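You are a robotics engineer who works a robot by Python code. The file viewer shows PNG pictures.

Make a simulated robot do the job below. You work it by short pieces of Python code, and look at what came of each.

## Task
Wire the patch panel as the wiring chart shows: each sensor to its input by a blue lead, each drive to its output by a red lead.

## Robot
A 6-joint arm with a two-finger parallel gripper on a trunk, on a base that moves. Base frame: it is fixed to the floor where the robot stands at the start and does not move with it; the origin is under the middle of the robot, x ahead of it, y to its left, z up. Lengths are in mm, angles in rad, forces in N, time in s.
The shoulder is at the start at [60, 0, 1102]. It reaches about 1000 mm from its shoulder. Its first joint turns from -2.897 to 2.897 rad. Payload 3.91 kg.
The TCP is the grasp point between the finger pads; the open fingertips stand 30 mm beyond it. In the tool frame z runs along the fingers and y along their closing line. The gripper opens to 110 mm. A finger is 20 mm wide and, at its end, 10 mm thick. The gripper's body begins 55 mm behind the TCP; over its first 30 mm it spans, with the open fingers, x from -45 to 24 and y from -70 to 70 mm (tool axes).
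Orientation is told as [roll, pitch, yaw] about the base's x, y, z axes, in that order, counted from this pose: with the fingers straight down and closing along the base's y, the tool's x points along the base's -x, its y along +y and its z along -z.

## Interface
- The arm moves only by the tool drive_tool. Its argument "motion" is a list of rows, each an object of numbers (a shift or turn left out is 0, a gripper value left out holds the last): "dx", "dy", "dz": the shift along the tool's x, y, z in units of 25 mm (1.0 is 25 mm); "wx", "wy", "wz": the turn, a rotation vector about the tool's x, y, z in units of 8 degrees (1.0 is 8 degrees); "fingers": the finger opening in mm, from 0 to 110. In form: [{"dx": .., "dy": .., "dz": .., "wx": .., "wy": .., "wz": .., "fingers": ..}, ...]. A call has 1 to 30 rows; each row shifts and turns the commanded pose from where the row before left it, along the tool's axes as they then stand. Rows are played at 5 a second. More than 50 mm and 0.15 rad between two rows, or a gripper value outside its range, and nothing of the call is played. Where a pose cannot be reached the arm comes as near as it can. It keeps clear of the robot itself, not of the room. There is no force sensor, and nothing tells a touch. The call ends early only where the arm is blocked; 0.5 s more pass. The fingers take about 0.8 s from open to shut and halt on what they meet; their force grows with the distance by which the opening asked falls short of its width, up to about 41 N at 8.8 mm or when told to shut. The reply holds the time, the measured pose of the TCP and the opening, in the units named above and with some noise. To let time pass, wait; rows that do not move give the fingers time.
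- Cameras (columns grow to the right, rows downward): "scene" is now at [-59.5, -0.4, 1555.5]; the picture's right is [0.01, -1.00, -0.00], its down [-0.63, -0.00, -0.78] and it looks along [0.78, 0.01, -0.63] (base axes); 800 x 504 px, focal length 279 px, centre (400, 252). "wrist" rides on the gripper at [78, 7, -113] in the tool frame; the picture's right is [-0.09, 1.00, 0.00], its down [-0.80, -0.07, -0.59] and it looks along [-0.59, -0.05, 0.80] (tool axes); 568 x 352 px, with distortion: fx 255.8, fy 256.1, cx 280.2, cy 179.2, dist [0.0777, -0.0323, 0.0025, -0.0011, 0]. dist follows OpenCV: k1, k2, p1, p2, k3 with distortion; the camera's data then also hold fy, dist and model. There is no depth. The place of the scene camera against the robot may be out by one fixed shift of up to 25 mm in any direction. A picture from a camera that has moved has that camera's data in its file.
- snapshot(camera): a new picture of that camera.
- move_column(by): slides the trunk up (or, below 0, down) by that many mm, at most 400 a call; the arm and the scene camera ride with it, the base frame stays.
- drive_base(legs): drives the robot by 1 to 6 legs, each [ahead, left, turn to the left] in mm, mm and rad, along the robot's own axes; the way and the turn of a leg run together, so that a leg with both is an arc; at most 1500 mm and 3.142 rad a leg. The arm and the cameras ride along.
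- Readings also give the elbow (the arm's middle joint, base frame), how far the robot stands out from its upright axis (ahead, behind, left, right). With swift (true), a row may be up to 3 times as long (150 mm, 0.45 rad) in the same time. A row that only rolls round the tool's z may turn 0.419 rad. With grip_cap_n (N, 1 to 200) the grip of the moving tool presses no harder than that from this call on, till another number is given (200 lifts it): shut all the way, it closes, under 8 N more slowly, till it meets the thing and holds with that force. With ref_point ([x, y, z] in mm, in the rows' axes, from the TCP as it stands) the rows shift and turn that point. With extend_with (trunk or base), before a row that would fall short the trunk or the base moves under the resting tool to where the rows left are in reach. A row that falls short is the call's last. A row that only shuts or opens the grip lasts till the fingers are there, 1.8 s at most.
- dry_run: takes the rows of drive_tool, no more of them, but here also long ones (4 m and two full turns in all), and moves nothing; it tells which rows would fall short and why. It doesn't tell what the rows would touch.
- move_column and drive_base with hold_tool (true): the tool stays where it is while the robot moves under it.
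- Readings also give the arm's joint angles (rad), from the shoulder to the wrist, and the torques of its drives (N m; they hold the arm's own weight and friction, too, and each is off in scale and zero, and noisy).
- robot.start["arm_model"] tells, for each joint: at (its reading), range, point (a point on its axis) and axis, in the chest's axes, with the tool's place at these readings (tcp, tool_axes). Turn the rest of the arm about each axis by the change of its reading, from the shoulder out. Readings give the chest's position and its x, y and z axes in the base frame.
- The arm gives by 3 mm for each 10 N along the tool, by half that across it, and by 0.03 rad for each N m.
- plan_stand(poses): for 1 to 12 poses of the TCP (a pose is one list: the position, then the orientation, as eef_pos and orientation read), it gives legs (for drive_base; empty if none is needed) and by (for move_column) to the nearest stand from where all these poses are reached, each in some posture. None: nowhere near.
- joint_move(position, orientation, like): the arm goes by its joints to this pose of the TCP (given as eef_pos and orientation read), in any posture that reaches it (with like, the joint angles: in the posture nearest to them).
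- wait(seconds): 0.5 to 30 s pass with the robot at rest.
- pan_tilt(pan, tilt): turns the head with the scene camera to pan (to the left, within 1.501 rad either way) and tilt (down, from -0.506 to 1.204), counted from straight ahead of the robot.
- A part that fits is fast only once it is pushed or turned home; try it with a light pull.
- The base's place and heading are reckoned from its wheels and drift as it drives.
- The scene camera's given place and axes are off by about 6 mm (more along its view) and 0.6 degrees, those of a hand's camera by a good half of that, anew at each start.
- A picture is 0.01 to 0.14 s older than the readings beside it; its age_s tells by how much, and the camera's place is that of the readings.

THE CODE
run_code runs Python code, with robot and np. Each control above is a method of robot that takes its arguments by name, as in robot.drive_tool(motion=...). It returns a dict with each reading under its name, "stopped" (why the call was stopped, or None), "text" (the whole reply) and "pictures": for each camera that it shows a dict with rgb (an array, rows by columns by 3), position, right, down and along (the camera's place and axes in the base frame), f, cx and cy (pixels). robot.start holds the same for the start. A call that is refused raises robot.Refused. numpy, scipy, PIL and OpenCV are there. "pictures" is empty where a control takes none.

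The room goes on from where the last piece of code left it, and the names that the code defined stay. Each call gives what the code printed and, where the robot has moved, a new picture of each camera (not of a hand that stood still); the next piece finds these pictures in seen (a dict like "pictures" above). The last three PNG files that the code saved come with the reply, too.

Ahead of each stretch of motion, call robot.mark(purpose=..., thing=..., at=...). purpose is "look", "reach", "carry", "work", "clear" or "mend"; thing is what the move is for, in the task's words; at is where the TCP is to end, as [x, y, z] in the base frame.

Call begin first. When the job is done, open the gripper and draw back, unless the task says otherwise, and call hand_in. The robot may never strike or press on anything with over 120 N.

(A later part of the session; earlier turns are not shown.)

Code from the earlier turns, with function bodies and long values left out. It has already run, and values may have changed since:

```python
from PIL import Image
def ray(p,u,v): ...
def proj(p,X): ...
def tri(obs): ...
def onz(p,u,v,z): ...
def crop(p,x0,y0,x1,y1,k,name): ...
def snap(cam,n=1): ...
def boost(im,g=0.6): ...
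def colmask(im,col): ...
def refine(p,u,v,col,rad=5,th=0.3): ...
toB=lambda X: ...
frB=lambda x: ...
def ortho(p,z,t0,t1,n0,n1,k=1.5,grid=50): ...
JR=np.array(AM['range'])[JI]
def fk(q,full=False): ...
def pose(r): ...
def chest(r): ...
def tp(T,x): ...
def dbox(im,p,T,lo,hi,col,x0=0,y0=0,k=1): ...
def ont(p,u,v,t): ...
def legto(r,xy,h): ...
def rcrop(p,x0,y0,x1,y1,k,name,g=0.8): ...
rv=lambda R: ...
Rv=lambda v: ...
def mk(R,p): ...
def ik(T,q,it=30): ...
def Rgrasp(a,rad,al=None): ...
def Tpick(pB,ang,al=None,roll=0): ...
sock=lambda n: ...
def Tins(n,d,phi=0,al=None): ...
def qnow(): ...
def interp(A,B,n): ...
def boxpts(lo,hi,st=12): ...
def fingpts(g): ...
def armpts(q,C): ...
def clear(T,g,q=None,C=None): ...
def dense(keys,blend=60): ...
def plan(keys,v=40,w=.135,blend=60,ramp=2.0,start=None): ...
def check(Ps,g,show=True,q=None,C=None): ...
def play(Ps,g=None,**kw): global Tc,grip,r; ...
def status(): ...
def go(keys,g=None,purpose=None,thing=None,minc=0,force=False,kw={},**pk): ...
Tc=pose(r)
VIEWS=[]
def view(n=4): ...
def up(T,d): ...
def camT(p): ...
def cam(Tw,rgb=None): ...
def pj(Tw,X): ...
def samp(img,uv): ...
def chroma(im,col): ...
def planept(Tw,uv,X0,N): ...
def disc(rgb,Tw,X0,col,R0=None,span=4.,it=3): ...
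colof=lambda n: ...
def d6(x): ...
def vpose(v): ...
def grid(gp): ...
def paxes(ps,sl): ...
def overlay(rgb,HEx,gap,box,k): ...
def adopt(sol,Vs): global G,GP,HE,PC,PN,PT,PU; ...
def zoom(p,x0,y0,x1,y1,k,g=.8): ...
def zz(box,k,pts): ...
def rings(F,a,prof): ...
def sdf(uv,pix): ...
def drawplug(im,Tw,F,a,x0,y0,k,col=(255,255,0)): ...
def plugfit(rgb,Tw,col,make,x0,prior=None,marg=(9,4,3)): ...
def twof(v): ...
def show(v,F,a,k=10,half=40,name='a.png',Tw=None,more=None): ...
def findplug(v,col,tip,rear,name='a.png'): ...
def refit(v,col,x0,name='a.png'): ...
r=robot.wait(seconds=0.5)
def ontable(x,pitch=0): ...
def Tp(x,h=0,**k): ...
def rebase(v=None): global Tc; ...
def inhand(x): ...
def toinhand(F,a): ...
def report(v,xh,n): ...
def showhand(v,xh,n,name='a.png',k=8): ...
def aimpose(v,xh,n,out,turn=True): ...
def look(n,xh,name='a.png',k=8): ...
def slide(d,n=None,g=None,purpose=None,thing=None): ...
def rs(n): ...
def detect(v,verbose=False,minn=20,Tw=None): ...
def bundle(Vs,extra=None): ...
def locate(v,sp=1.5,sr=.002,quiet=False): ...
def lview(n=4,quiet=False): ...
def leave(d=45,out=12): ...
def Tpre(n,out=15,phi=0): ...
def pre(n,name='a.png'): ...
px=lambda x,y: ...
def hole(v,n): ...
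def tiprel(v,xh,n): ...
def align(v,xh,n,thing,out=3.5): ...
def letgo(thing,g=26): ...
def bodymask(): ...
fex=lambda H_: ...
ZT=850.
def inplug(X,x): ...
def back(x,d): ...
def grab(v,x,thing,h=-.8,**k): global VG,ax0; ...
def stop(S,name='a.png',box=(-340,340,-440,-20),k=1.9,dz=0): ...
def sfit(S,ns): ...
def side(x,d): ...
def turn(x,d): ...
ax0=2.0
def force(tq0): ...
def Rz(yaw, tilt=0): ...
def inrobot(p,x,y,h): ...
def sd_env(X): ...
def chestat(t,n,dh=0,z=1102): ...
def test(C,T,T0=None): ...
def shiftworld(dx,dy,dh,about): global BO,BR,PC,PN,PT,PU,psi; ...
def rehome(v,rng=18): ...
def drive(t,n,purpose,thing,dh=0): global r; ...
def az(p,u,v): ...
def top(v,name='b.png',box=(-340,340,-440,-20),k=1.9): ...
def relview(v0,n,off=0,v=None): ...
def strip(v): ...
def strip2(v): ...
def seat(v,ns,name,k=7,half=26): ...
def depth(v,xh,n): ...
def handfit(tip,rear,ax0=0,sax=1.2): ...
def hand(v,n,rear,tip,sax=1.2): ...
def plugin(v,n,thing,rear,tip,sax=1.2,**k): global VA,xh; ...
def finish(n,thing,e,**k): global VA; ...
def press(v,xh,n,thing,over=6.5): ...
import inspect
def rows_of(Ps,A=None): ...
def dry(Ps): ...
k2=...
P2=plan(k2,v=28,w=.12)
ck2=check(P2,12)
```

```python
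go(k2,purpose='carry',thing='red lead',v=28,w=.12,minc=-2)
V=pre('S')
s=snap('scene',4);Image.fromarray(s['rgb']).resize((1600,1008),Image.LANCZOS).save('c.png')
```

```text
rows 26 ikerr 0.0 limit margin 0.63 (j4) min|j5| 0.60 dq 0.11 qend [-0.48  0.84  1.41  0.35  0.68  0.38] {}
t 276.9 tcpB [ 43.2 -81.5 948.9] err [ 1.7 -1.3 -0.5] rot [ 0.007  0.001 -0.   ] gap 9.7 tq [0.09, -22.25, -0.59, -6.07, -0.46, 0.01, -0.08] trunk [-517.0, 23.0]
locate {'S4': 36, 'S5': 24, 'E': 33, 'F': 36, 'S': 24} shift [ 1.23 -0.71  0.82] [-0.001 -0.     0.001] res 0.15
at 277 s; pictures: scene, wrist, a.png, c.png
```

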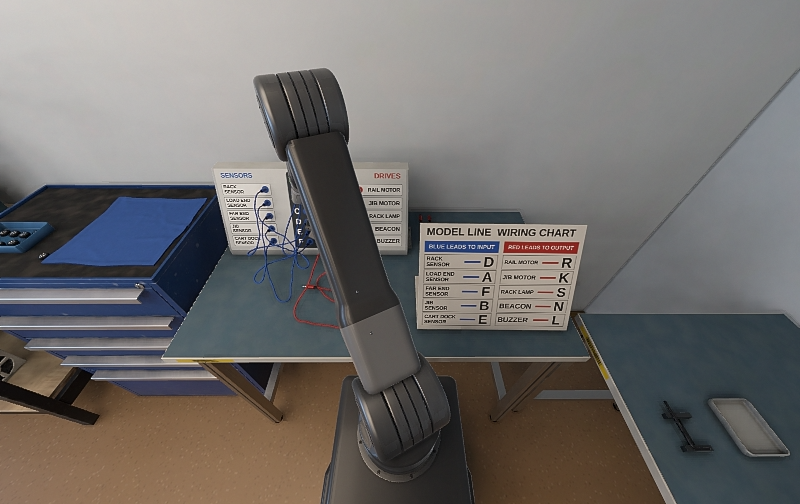

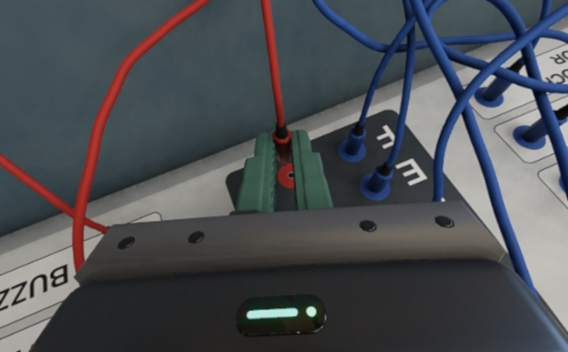

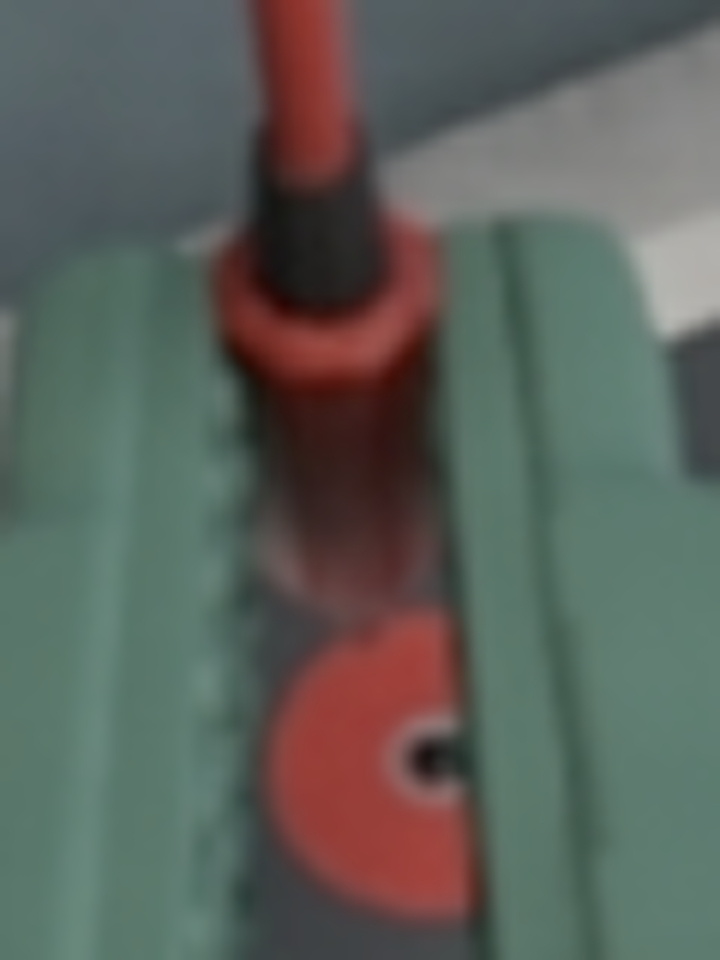

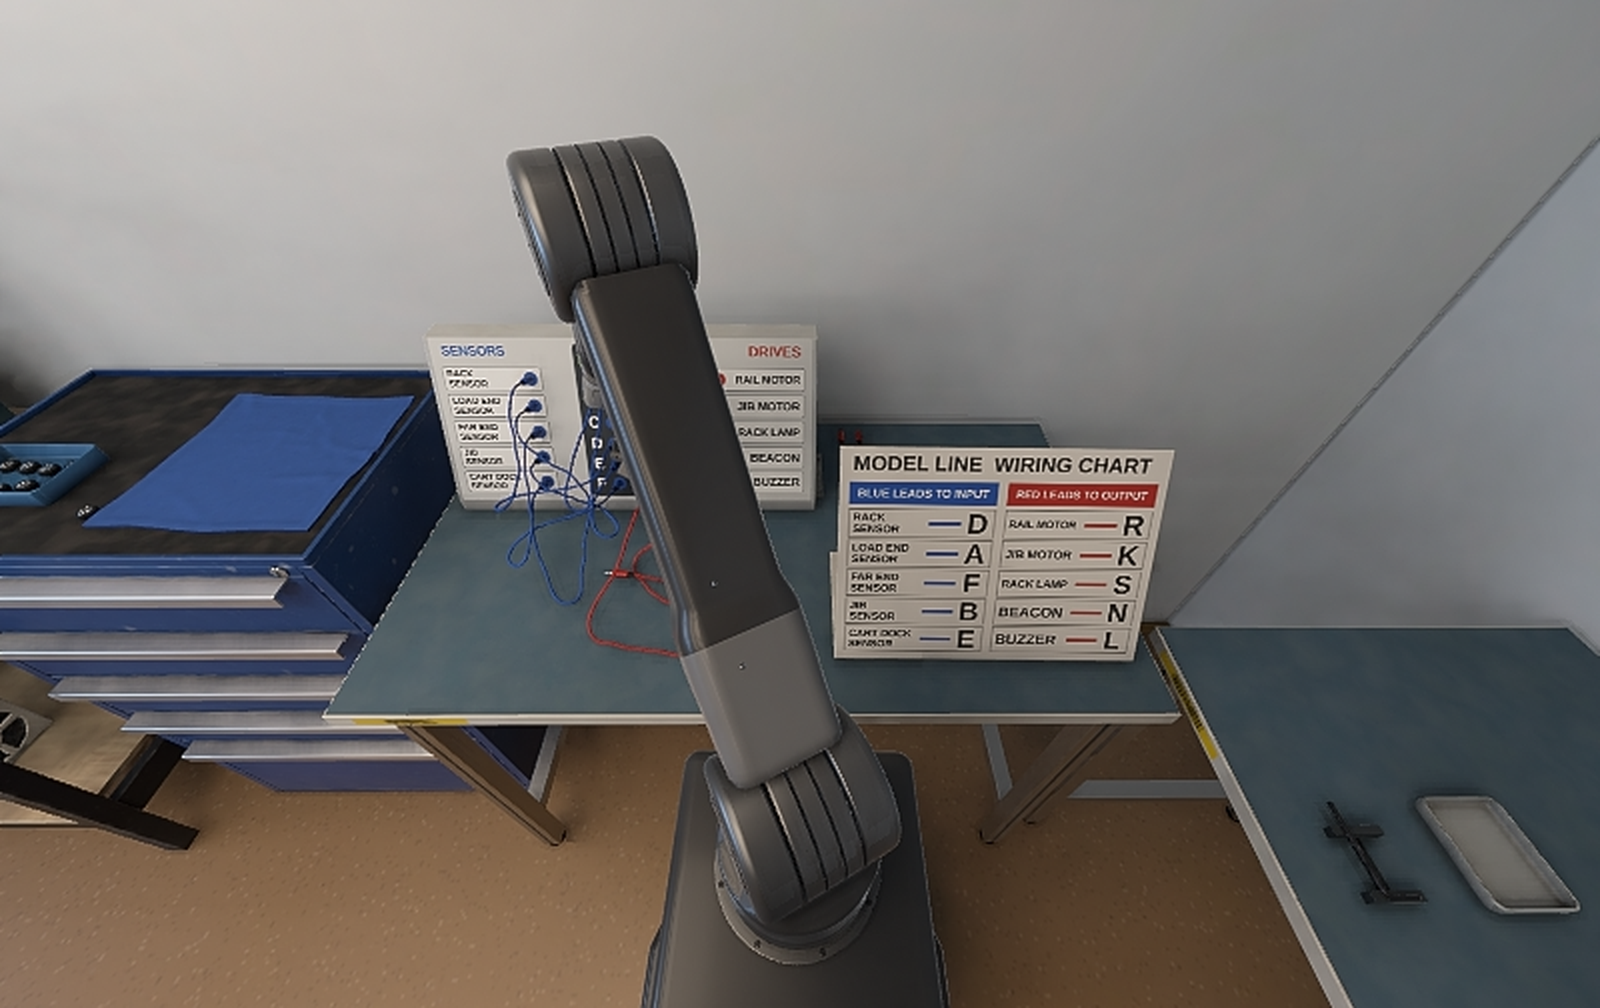

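```python
Vw=[v_ for v_ in VIEWS if v_['T'][2,3]>1450][-1]
Image.fromarray(np.concatenate([zoom(Vw,255,112,315,192,12,.9),zoom(V,255,112,315,192,12,.7)],1)).save('a.png')
```

```text
at 277 s; pictures: a.png
```

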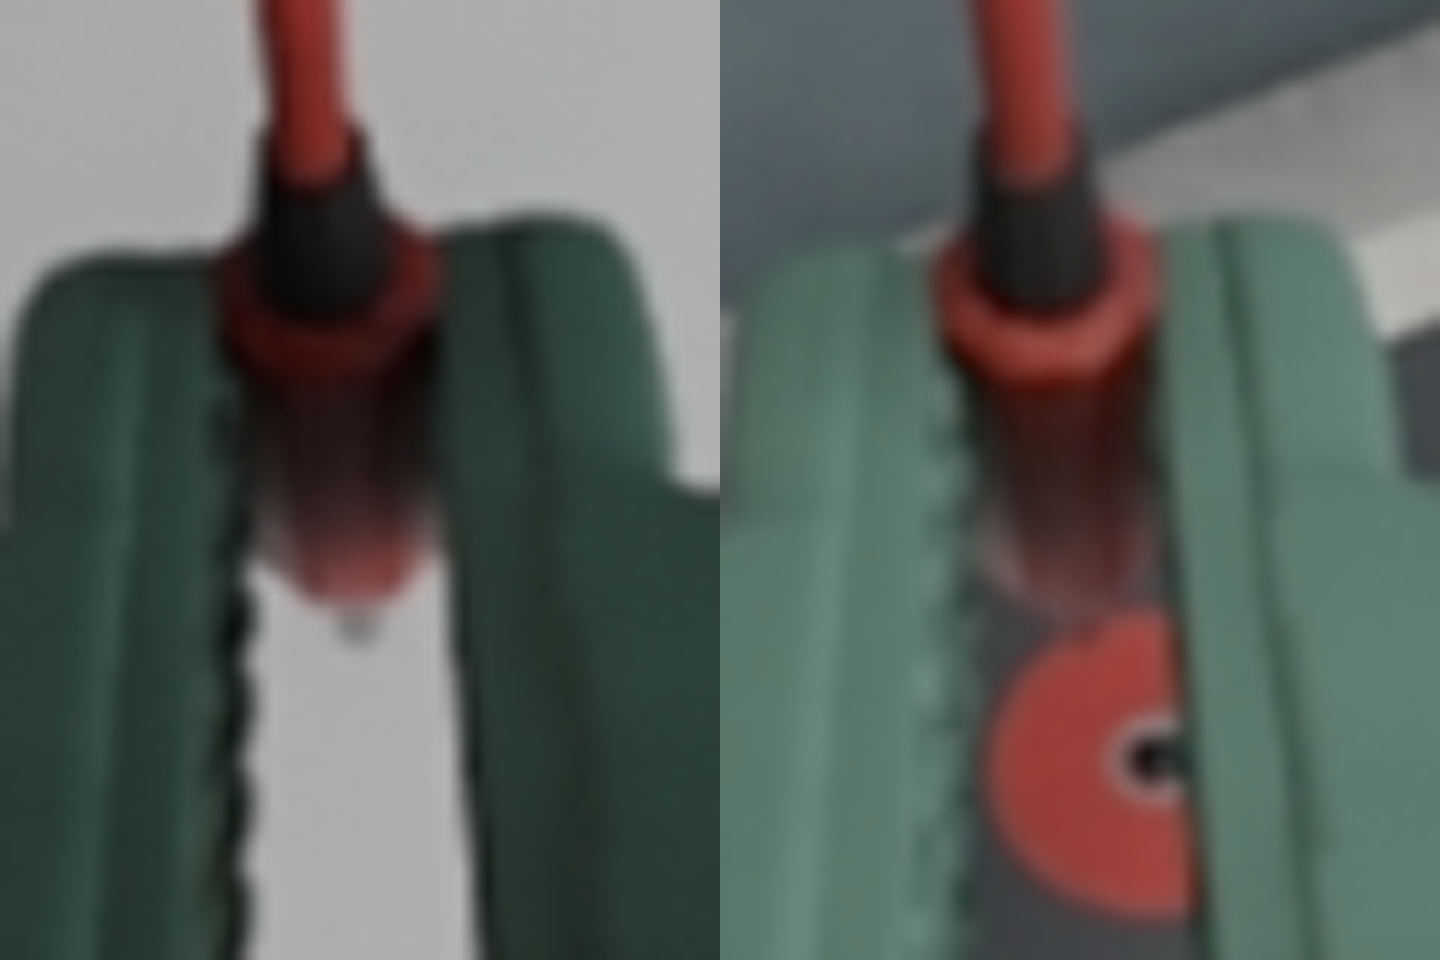

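```python
print(px(432,759), hole(V,'S'), pj(twof(V),sock('S')))
```

```text
(290.5, 174.75) (array([291.549, 174.798]), np.float64(59.833333333333336)) [[290.642 174.782]]
at 277 s; pictures: none, as the robot has not moved
```

```python
def hand(v,n,rear,tip,sax=1.2):
    global HOLE
    a=np.array(px(*rear))-[0,3.1];b=np.array(px(*tip))-[0,2.05];xh=handfit(b,a,ax0,sax)
    uv,ct=hole(v,n);print('hole',uv,'model',pj(twof(v),sock(n))[0],'contrast %.0f'%ct)
    if HOLE is not None: uv,ct=np.array(px(*HOLE)),99;HOLE=None
    if ct>25: v['obs'][n]=uv;v['cnt'][n]=48;locate(v,quiet=True)
    report(v,xh,n);return xh
HOLE=(432,759)
plugin(V,'S','red lead',(324,315),(362,646))
```

```text
in hand [ 0.018 -0.772 -0.477 -0.011 -0.01 ] [ 0.   0.1  0.   0.3 -1.3 -1.1]
hole [291.549 174.798] model [290.642 174.782] contrast 60
tip rel. socket (t,u,out) [ 2.81 -2.49 16.07] axis [ 0.008 -0.015 -1.   ]
rows 4 ikerr 0.0 limit margin 1.20 (j1) min|j5| 0.67 dq 0.01 qend [-0.47  0.86  1.39  0.35  0.67  0.36] {'fing-panel': 23.5}
t 278.2 tcpB [ 40.9 -69.7 944.4] err [-0.4  0.8 -0.6] rot [-0.001  0.001 -0.002] gap 9.7 tq [0.5, -22.49, -0.67, -6.32, -0.31, -0.11, -0.13] trunk [-517.0, 23.0]
aligned [ 0.75 -0.48  4.42] (3, 0.02)
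pressed [ -0.34  -0.52 -15.08] depth -13.7 (2, 0.04) N 11.1
pressed [ -0.41  -0.57 -15.29] depth -13.7 (2, 0.03) N 16.3
pulled 10.1 [ -0.4   -0.42 -15.46] depth -14.2 N -2.1 (2, 0.05)
HOLDS
at 281 s; pictures: scene, wrist, a.png, b.png
```

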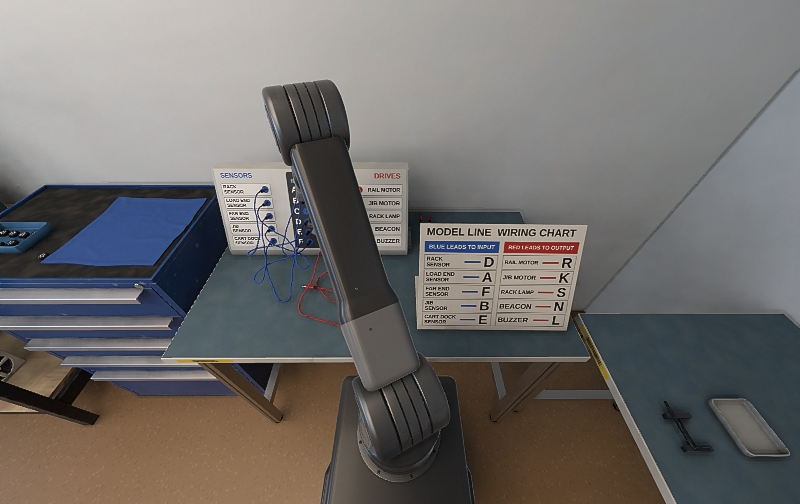

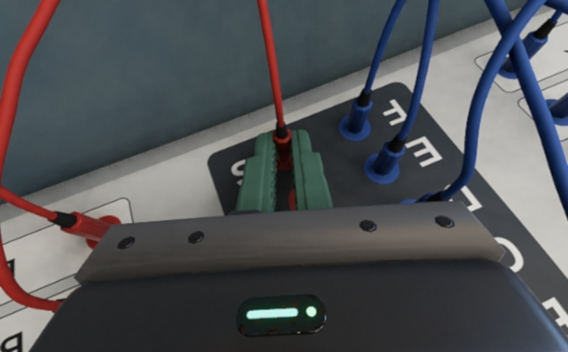

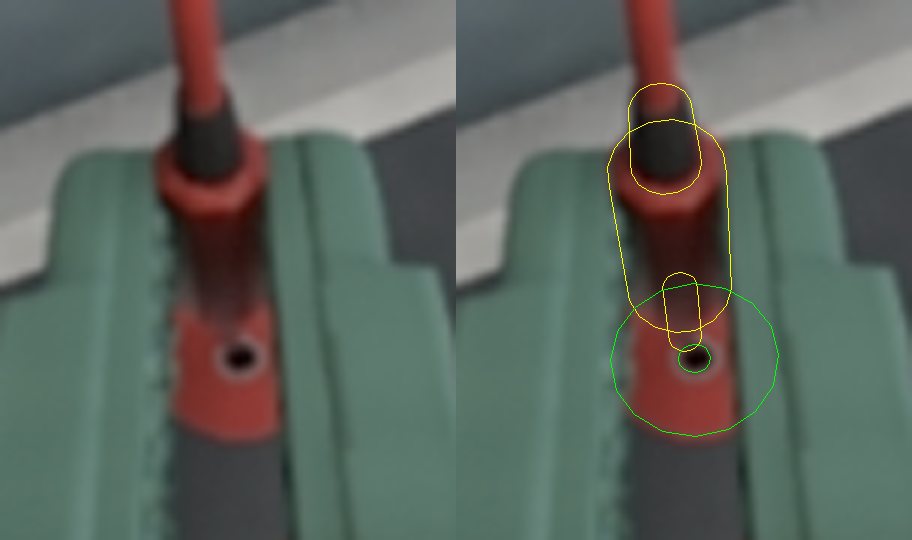

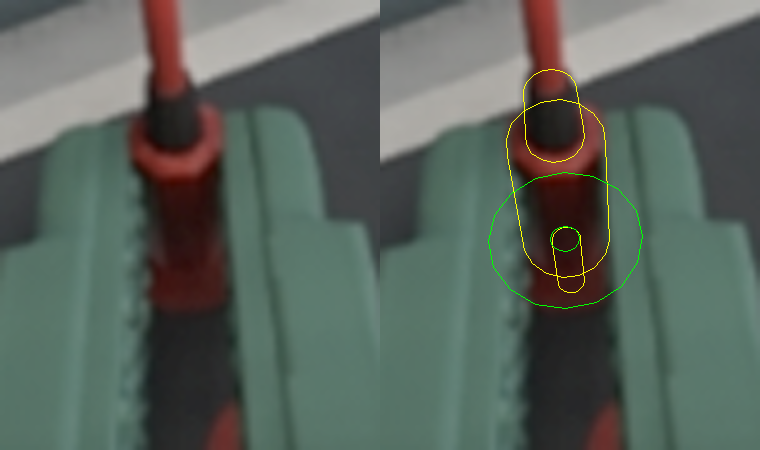

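```python
s=snap('scene',4)
o=ortho(s,ZT+4,-150,400,-430,-20,2.4);Image.fromarray(o).save('b.png')
keys=[(leave(),20),(mk(Rz(1.1,.55),frB([90,-200,1040])),60),Tp([225,-340,-.1],90)]
Ps=plan(keys);ck=check(Ps,26);print(ck['Q'][::2].round(2));dry(Ps+[Tp([225,-340,-.1],0)])
```

```text
rows 17 ikerr 0.0 limit margin 0.19 (j5) min|j5| 0.50 dq 0.39 qend [-0.78  0.57  2.17 -0.43  0.86  2.81] {'fing-panel': 14.6, 'fing-plugs': 9.9, 'body-plugs': 24.8}
[[-0.46  0.9   1.34  0.35  0.69  0.35]
 [-0.45  0.8   1.4   0.33  0.73  0.37]
 [-0.57  0.64  1.66 -0.09  0.54  0.9 ]
 [-0.7   0.54  1.9  -0.69  0.54  1.66]
 [-0.8   0.51  2.01 -0.86  0.71  2.1 ]
 [-0.83  0.52  2.06 -0.78  0.81  2.33]
 [-0.84  0.53  2.09 -0.67  0.86  2.51]
 [-0.82  0.55  2.13 -0.55  0.88  2.67]
 [-0.79  0.57  2.16 -0.45  0.87  2.79]]
every row is in reach
at 281 s; pictures: scene, wrist, b.png
```

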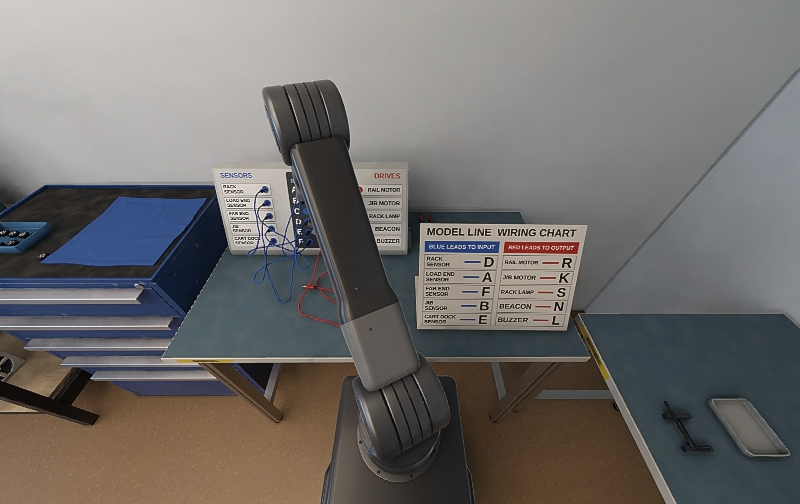

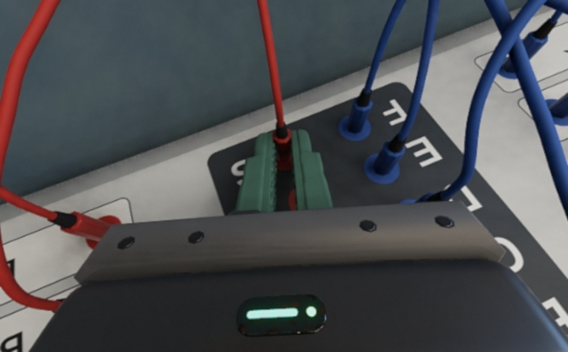

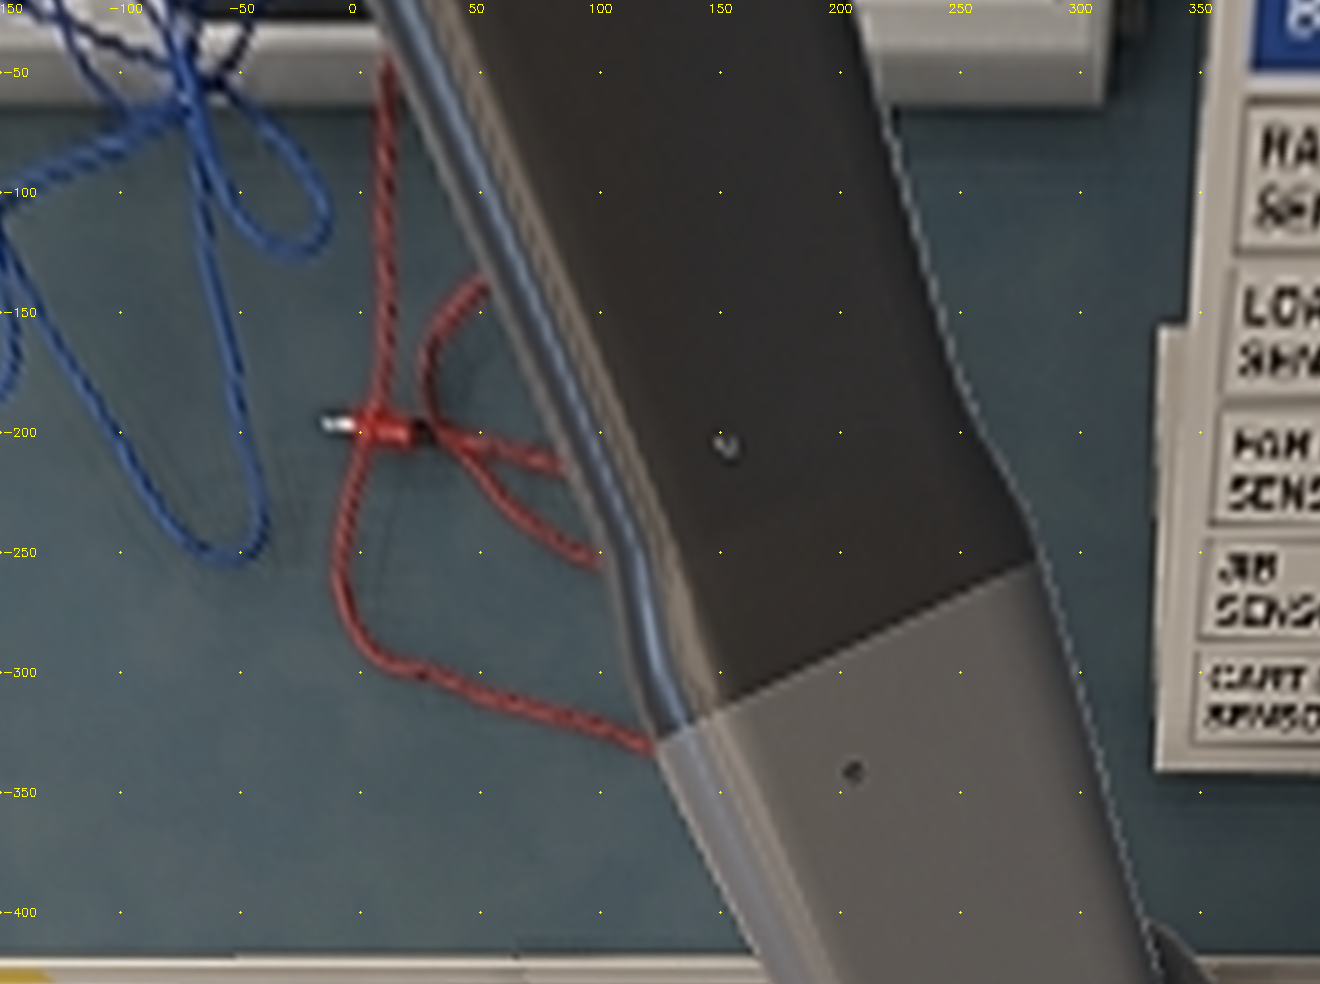

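```python
letgo('red lead')
keys=[(leave(),20),(mk(Rz(1.1,.5),frB([90,-200,1040])),60),Tp([235,-345,-.1],90)]
go(keys,purpose='reach',thing='red lead',minc=-1)
V=lview();top(V,'b.png',(-50,400,-430,-130),2.8)
```

```text
rows 17 ikerr 0.0 limit margin 0.19 (j5) min|j5| 0.52 dq 0.37 qend [-0.76  0.57  2.2  -0.45  0.84  2.82] {'fing-panel': 13.7, 'fing-plugs': 7.9, 'body-plugs': 23.7}
t 286.2 tcpB [ 218.1 -343.8  971.9] err [-2.5 -0.3  0.8] rot [0.004 0.003 0.004] gap 25.7 tq [0.53, -12.53, -0.63, -1.57, -0.41, 0.55, -0.13] trunk [-517.0, 23.0]
no sockets
at 286 s; pictures: scene, wrist, b.png
```

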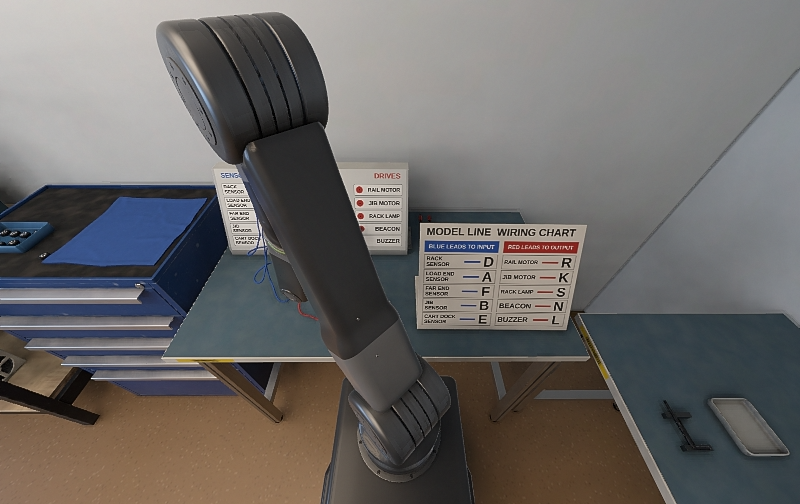

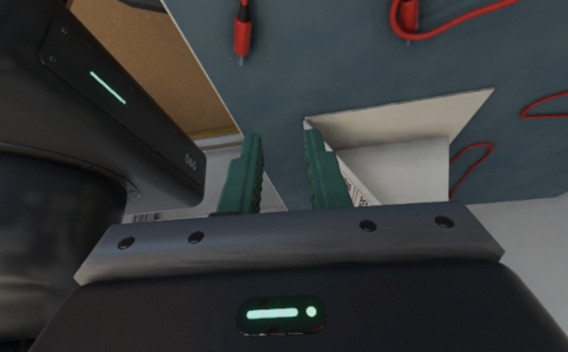

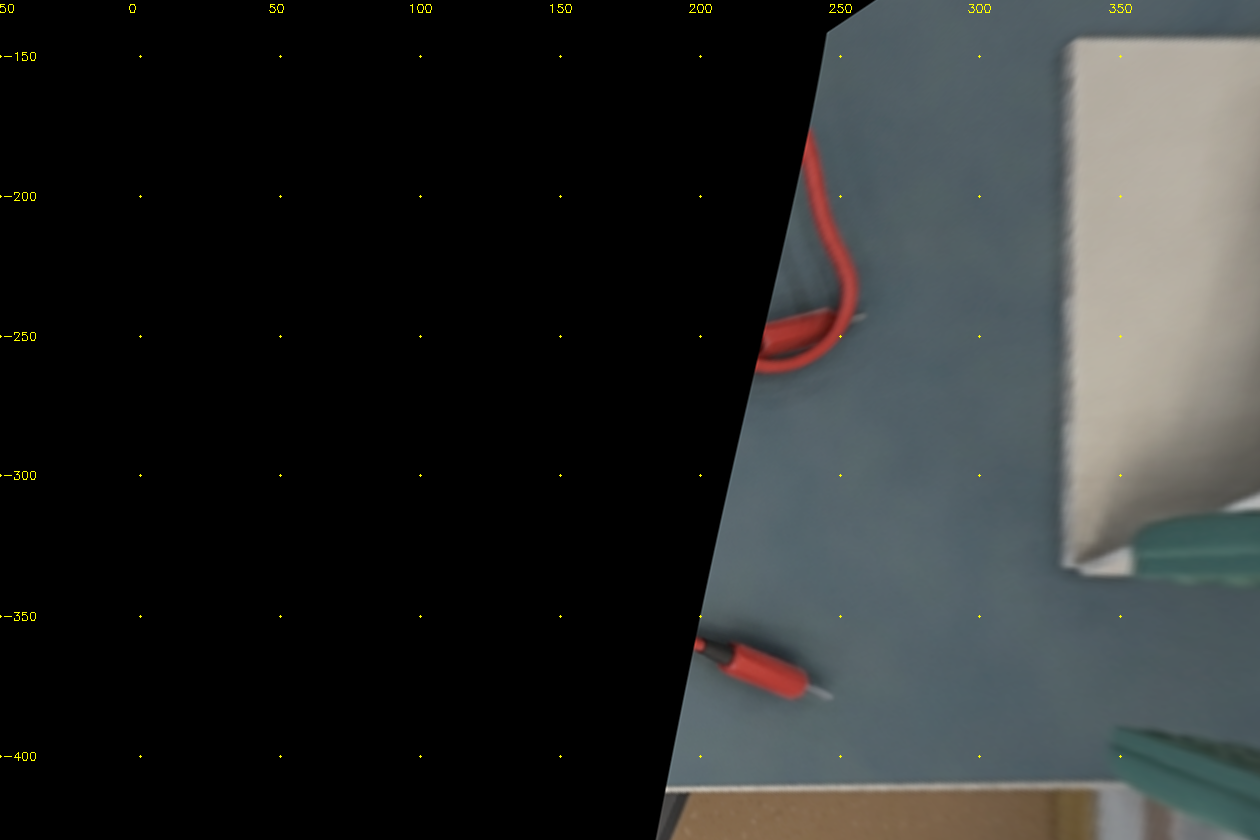

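```python
xn=findplug(V,'r',(241,65),(245,8))
print(JR)
for da in (0,.1,.2,.25):
    x=turn(xn,da);Ps=plan([(Tp(x,45),20),Tp(x,-.8)]);check(Ps,26);dry(Ps)
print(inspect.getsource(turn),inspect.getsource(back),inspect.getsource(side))
```

```text
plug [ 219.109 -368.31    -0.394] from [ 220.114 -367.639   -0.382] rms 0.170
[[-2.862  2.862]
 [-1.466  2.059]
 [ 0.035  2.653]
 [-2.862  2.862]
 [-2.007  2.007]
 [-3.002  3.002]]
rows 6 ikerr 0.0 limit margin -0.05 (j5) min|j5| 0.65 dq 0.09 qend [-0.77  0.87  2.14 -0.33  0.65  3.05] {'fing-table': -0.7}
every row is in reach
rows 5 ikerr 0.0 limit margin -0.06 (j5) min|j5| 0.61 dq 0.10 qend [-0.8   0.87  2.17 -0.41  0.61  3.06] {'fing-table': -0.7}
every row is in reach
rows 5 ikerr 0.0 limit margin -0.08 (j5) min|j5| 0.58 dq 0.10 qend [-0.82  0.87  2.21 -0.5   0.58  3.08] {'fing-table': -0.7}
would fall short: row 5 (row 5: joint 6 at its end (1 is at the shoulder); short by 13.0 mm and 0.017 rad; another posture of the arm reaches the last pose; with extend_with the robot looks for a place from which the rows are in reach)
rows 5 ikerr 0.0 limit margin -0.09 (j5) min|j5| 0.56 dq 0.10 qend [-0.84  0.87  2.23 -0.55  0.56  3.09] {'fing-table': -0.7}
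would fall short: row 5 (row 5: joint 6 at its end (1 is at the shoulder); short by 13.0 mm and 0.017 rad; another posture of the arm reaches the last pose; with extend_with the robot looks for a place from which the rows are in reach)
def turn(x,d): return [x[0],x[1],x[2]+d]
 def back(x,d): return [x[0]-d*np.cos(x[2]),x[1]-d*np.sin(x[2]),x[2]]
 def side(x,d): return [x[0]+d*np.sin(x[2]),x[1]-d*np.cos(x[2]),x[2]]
at 286 s; pictures: scene, wrist, a.png
```

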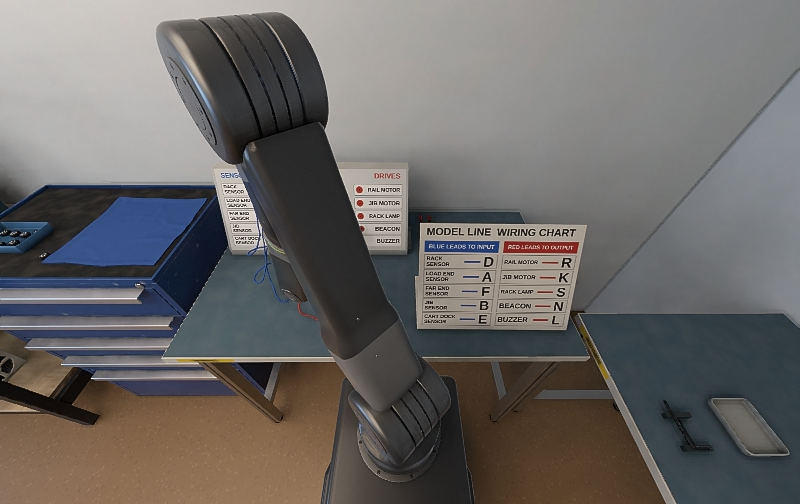

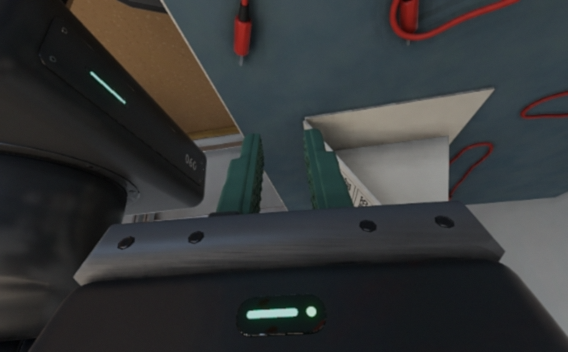

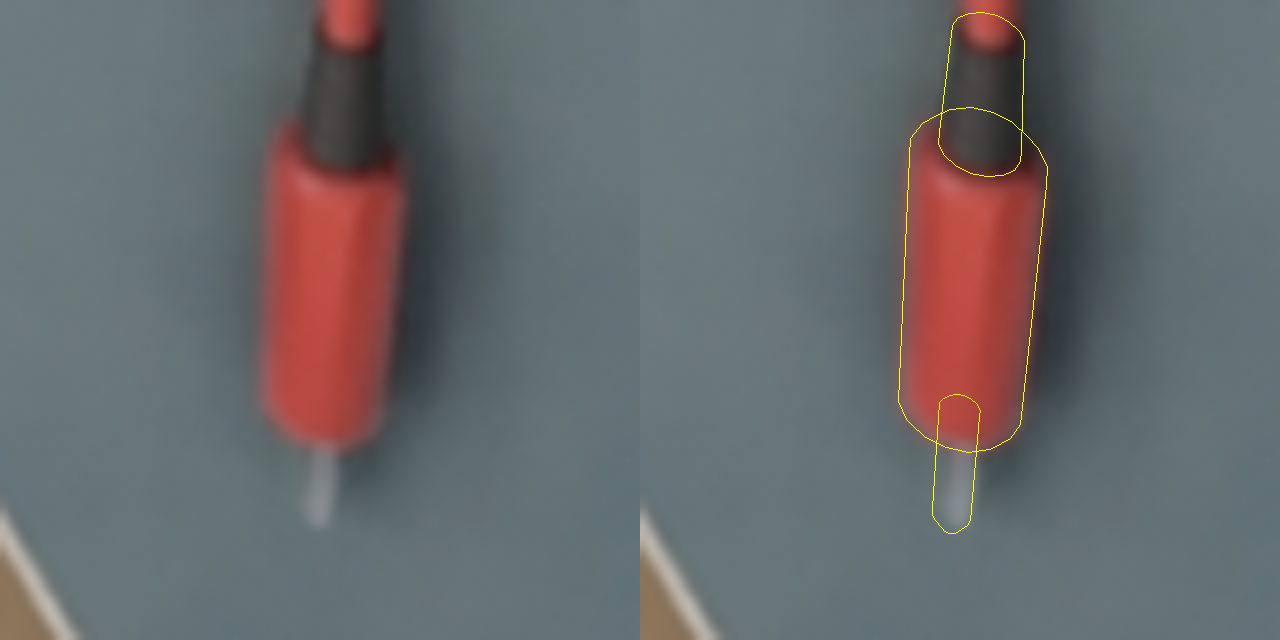

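```python
for da,ro in ((.07,.04),(.07,-.04),(0,.05),(0,-.05),(0,.07),(0,-.07)):
    x=turn(xn,da);Ps=plan([(Tp(x,45,roll=ro),20),Tp(x,-.8,roll=ro)]);print(da,ro,end=' ');check(Ps,26)
```

```text
0.07 0.04 rows 5 ikerr 0.0 limit margin -0.14 (j5) min|j5| 0.60 dq 0.12 qend [-0.81  0.87  2.19 -0.44  0.6   3.15] {'fing-table': -1.6}
0.07 -0.04 rows 5 ikerr 0.0 limit margin 0.03 (j5) min|j5| 0.65 dq 0.10 qend [-0.77  0.87  2.14 -0.33  0.65  2.97] {'fing-table': -1.6}
0 0.05 rows 6 ikerr 0.0 limit margin -0.16 (j5) min|j5| 0.62 dq 0.09 qend [-0.8   0.87  2.17 -0.4   0.62  3.16] {'fing-table': -1.8}
0 -0.05 rows 6 ikerr 0.0 limit margin 0.05 (j5) min|j5| 0.67 dq 0.09 qend [-0.75  0.87  2.12 -0.27  0.67  2.96] {'fing-table': -1.8}
0 0.07 rows 6 ikerr 0.0 limit margin -0.20 (j5) min|j5| 0.61 dq 0.11 qend [-0.81  0.87  2.18 -0.43  0.61  3.2 ] {'fing-table': -2.3}
0 -0.07 rows 6 ikerr 0.0 limit margin 0.08 (j5) min|j5| 0.69 dq 0.09 qend [-0.74  0.87  2.11 -0.25  0.69  2.92] {'fing-table': -2.3}
at 286 s; pictures: none, as the robot has not moved
```

```python
go([Tp(xn,45,roll=-.04)],purpose='reach',thing='red lead',v=20,minc=-1,ramp=1.5)
V=lview();x2=refit(V,'r',xn)
assert np.hypot(*(x2-xn)[:2])<5
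xn=x2;grab(V,xn,'red lead',h=-.5,roll=-.04)
keys=[(up(Tc,110),50),(mk(Rz(.7,.6),frB([195,-230,1060])),70),(Tpre('D3',65),30),Tpre('D3',15)]
Ps=plan(keys,v=28,w=.12);ck=check(Ps,12);print(ck['Q'][::2].round(2))
```

```text
rows 5 ikerr 0.0 limit margin 0.08 (j5) min|j5| 0.81 dq 0.06 qend [-0.75  0.72  2.12 -0.24  0.81  2.92] {}
t 287.6 tcpB [ 203.2 -360.7  925.4] err [-2.9  1.1 -0.7] rot [ 0.002 -0.004 -0.   ] gap 25.7 tq [0.49, -15.6, -0.65, -0.55, -0.3, 0.59, -0.18] trunk [-517.0, 23.0]
no sockets
plug [ 217.906 -368.865   -0.411] from [ 219.109 -368.31    -0.394] rms 0.197
rows 5 ikerr 0.0 limit margin 0.03 (j5) min|j5| 0.67 dq 0.04 qend [-0.75  0.87  2.12 -0.27  0.67  2.98] {'fing-table': -1.3}
t 288.8 tcpB [ 206.  -364.2  882.7] err [ 1.  -2.1  2.1] rot [-0.001  0.005 -0.   ] gap 25.7 tq [0.59, -14.77, -0.77, -0.05, -0.13, 0.06, -0.11] trunk [-517.0, 23.0]
t 289.6 tcpB [ 206.1 -364.   882.6] err [ 1.1 -1.9  2. ] rot [-0.002  0.003  0.011] gap 9.7 tq [0.43, -15.58, -0.8, 0.35, 0.34, 0.36, -0.16] trunk [-517.0, 23.0]
no sockets
from table [-1.436 -1.436  0.594  0.002  0.008]
rows 25 ikerr 0.0 limit margin 0.01 (j5) min|j5| 0.67 dq 0.23 qend [-0.36  0.74  1.34 -0.03  0.98  0.37] {'fing-table': 9.7}
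[[-0.75  0.86  2.13 -0.28  0.67  2.99]
 [-0.75  0.77  2.13 -0.25  0.75  2.96]
 [-0.75  0.61  2.12 -0.22  0.93  2.9 ]
 [-0.77  0.5   2.09 -0.31  1.04  2.78]
 [-0.77  0.48  2.08 -0.45  1.03  2.65]
 [-0.76  0.45  2.08 -0.59  0.99  2.51]
 [-0.73  0.43  2.09 -0.72  0.93  2.35]
 [-0.67  0.41  2.07 -0.78  0.83  2.12]
 [-0.6   0.42  1.99 -0.71  0.74  1.77]
 [-0.53  0.46  1.86 -0.5   0.72  1.32]
 [-0.46  0.53  1.7  -0.26  0.79  0.87]
 [-0.4   0.61  1.51 -0.07  0.92  0.48]
 [-0.37  0.72  1.36 -0.04  0.97  0.37]]
at 290 s; pictures: scene, wrist, a.png
```

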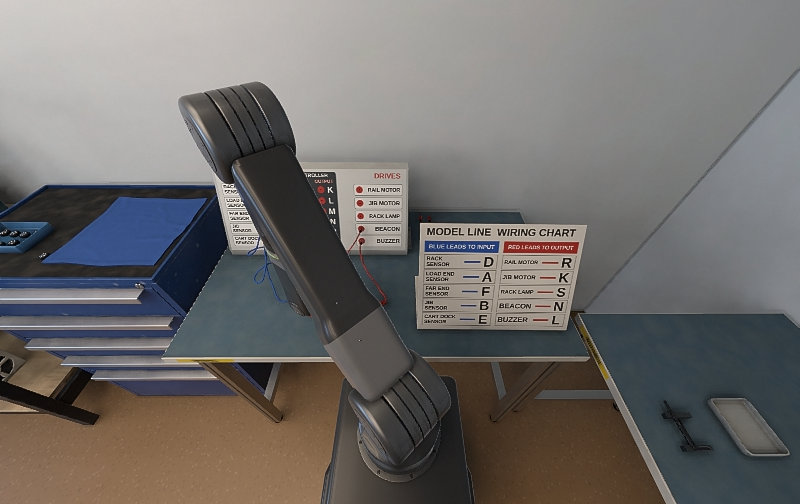

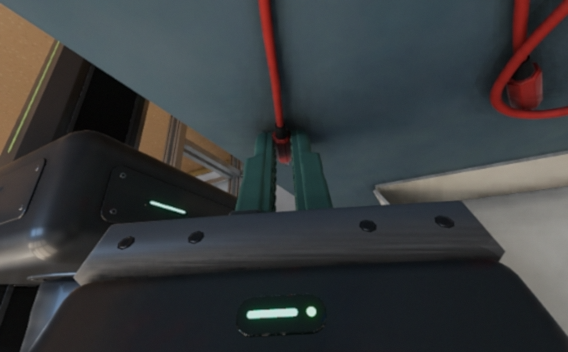

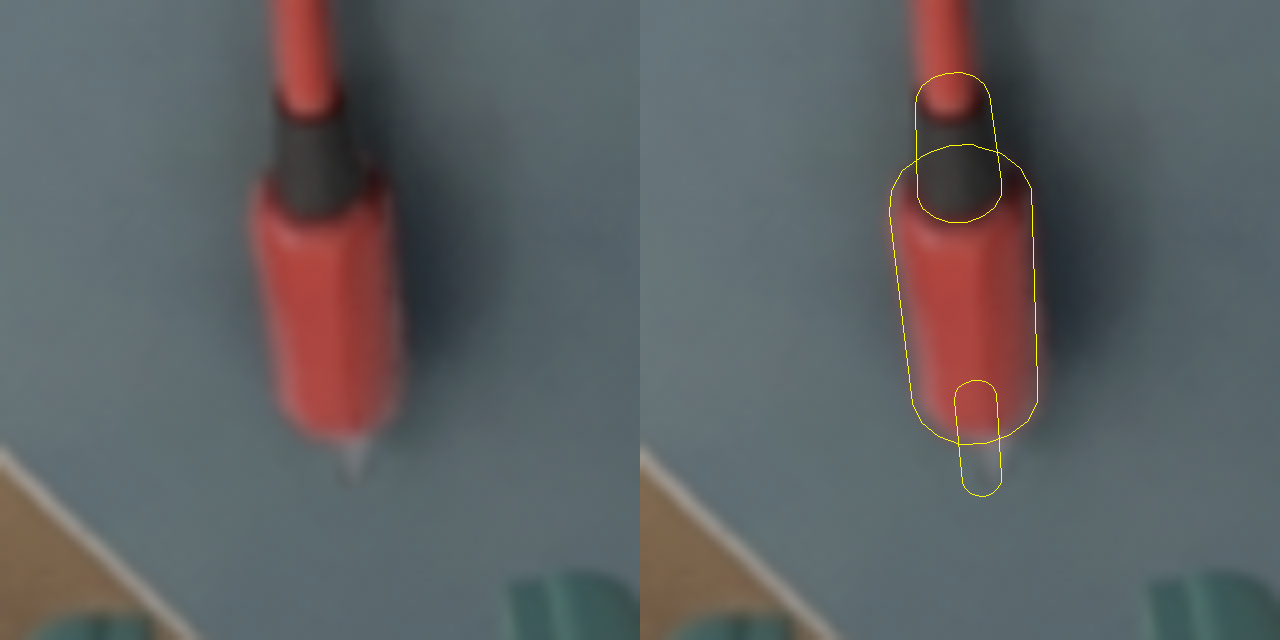

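```python
go(keys,purpose='carry',thing='red lead',v=28,w=.12,minc=-2,force=True)
V=pre('D3')
s=snap('scene',4);Image.fromarray(s['rgb']).resize((1600,1008),Image.LANCZOS).save('c.png')
```

```text
rows 25 ikerr 0.0 limit margin 0.01 (j5) min|j5| 0.67 dq 0.23 qend [-0.36  0.74  1.34 -0.03  0.98  0.37] {'fing-table': 9.7}
t 295.7 tcpB [ 154.7  -39.2 1029.4] err [-0.6  1.9 -2.2] rot [-0.004  0.004 -0.006] gap 9.9 tq [0.1, -22.04, -0.68, -7.55, -0.81, 0.11, -0.12] trunk [-517.0, 23.0]
locate {'B': 26, 'C': 48, 'D': 36, 'E': 35, 'F': 35, 'M': 48, 'N': 48, 'R': 48, 'S': 31, 'D3': 23, 'D5': 33} shift [ 1.37 -1.02  1.74] [-0.     0.001  0.002] res 0.41
at 296 s; pictures: scene, wrist, a.png, c.png
```

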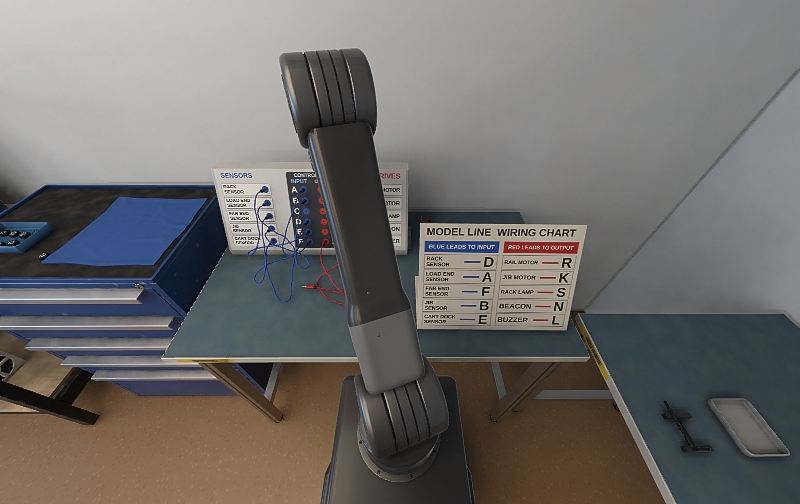

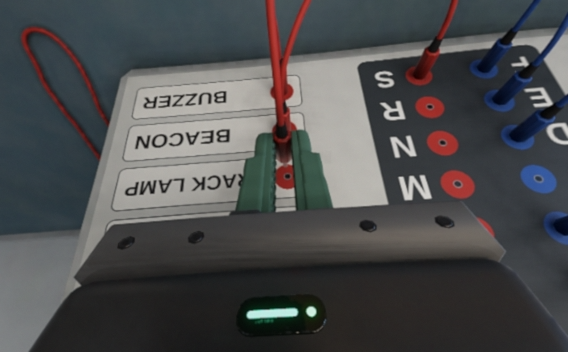

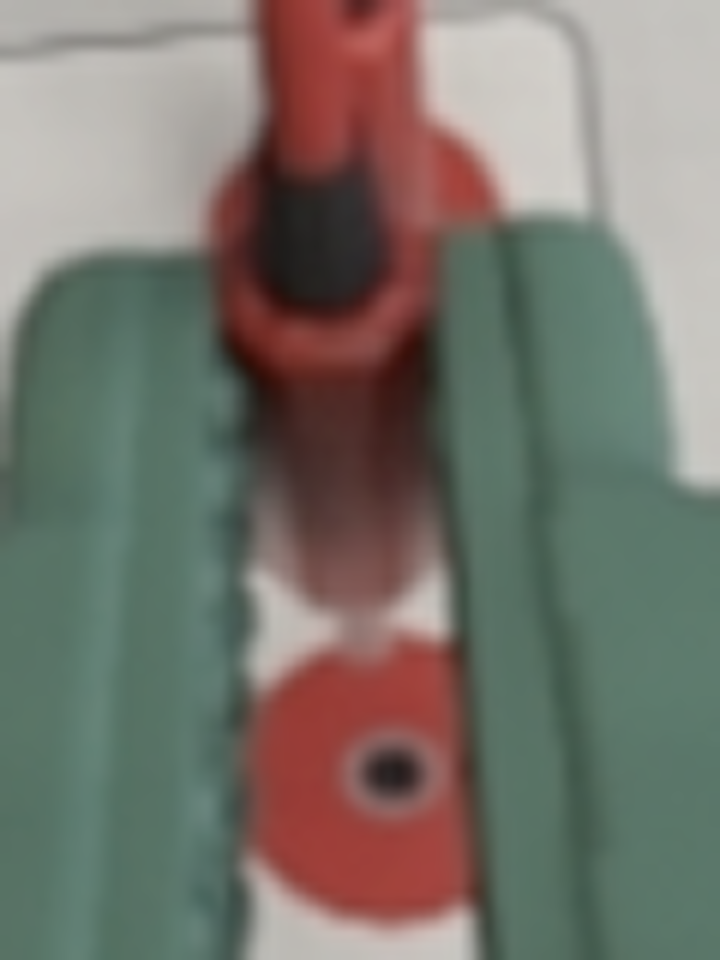

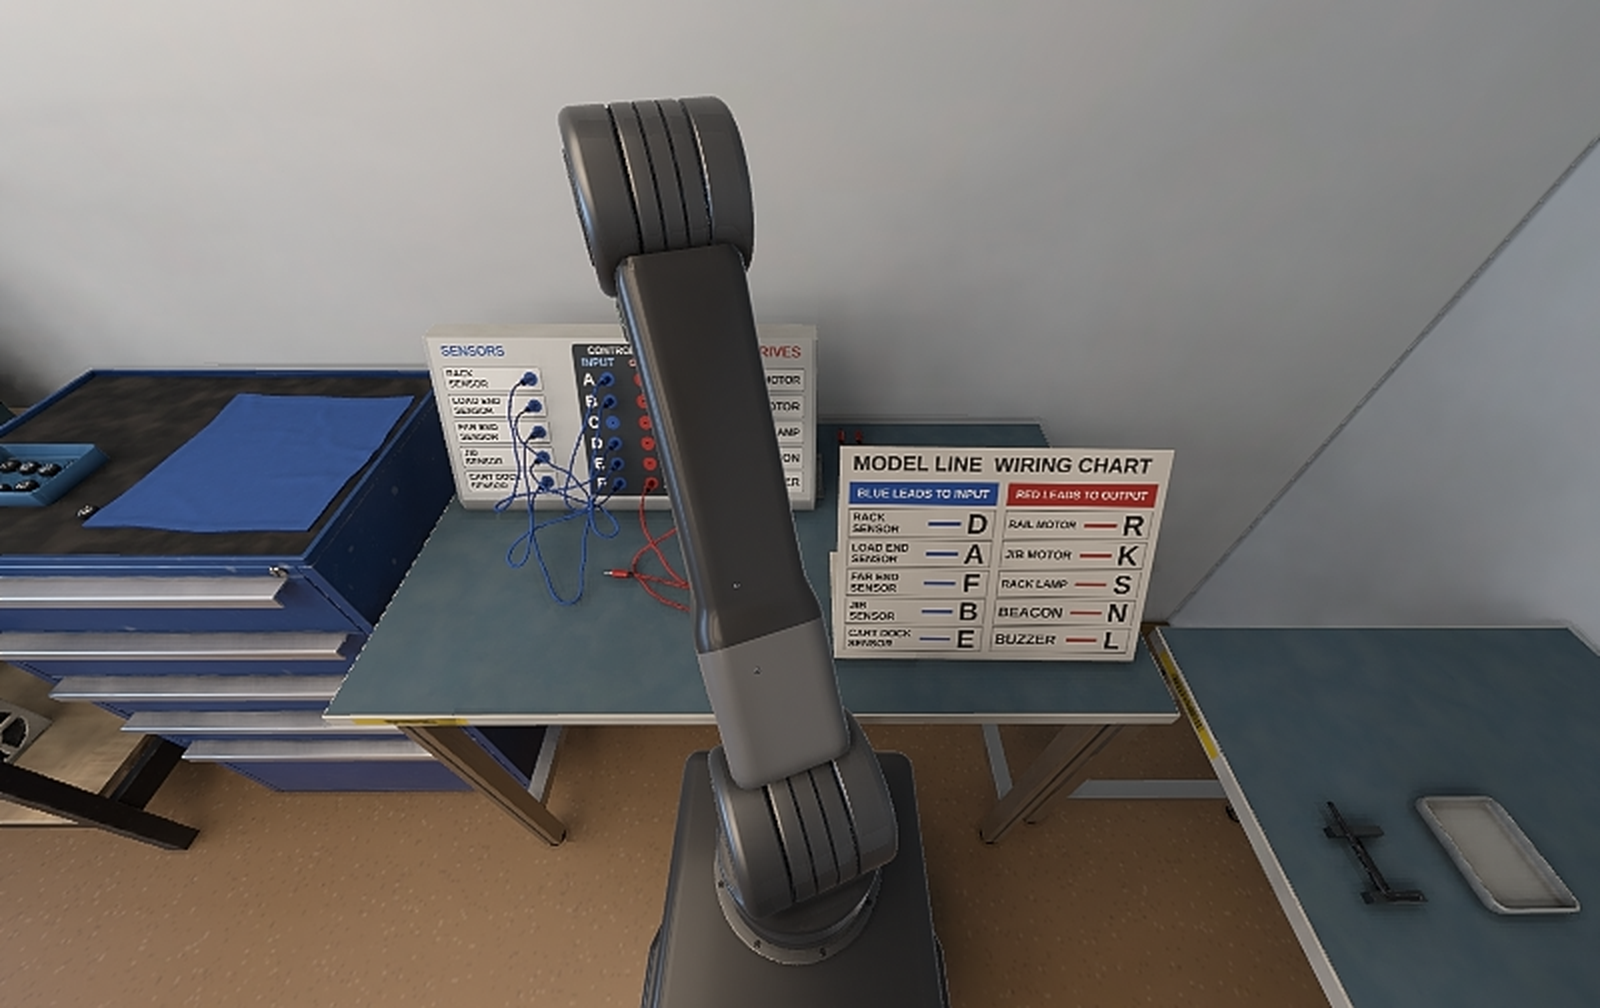

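```python
plugin(V,'D3','red lead',(322,312),(366,665))
```

```text
in hand [-1.067  0.11  -0.449  0.025 -0.004] [ 0.  -0.   0.  -0.1  0.3  0.3]
hole [287.292 175.906] model [287.16  176.089] contrast 63
tip rel. socket (t,u,out) [ 0.76 -0.88 15.73] axis [-0.003  0.019 -1.   ]
rows 4 ikerr 0.0 limit margin 0.99 (j4) min|j5| 0.98 dq 0.02 qend [-0.35  0.78  1.28 -0.02  1.02  0.34] {'fing-panel': 22.3}
t 296.8 tcpB [ 154.1  -29.9 1026.4] err [-1.  -0.1  0.4] rot [ 0.001 -0.001  0.001] gap 9.9 tq [0.43, -22.63, -0.61, -7.26, -0.79, 0.0, -0.16] trunk [-517.0, 23.0]
aligned [-0.55 -0.89  5.89] (9, 0.09)
pressed [ -0.13   0.65 -13.09] depth -14.6 (9, 0.11) N 17.8
pulled 9.9 [  0.01   0.72 -12.92] depth -14.6 N -3.2 (9, 0.16)
HOLDS
at 299 s; pictures: scene, wrist, a.png, b.png
```

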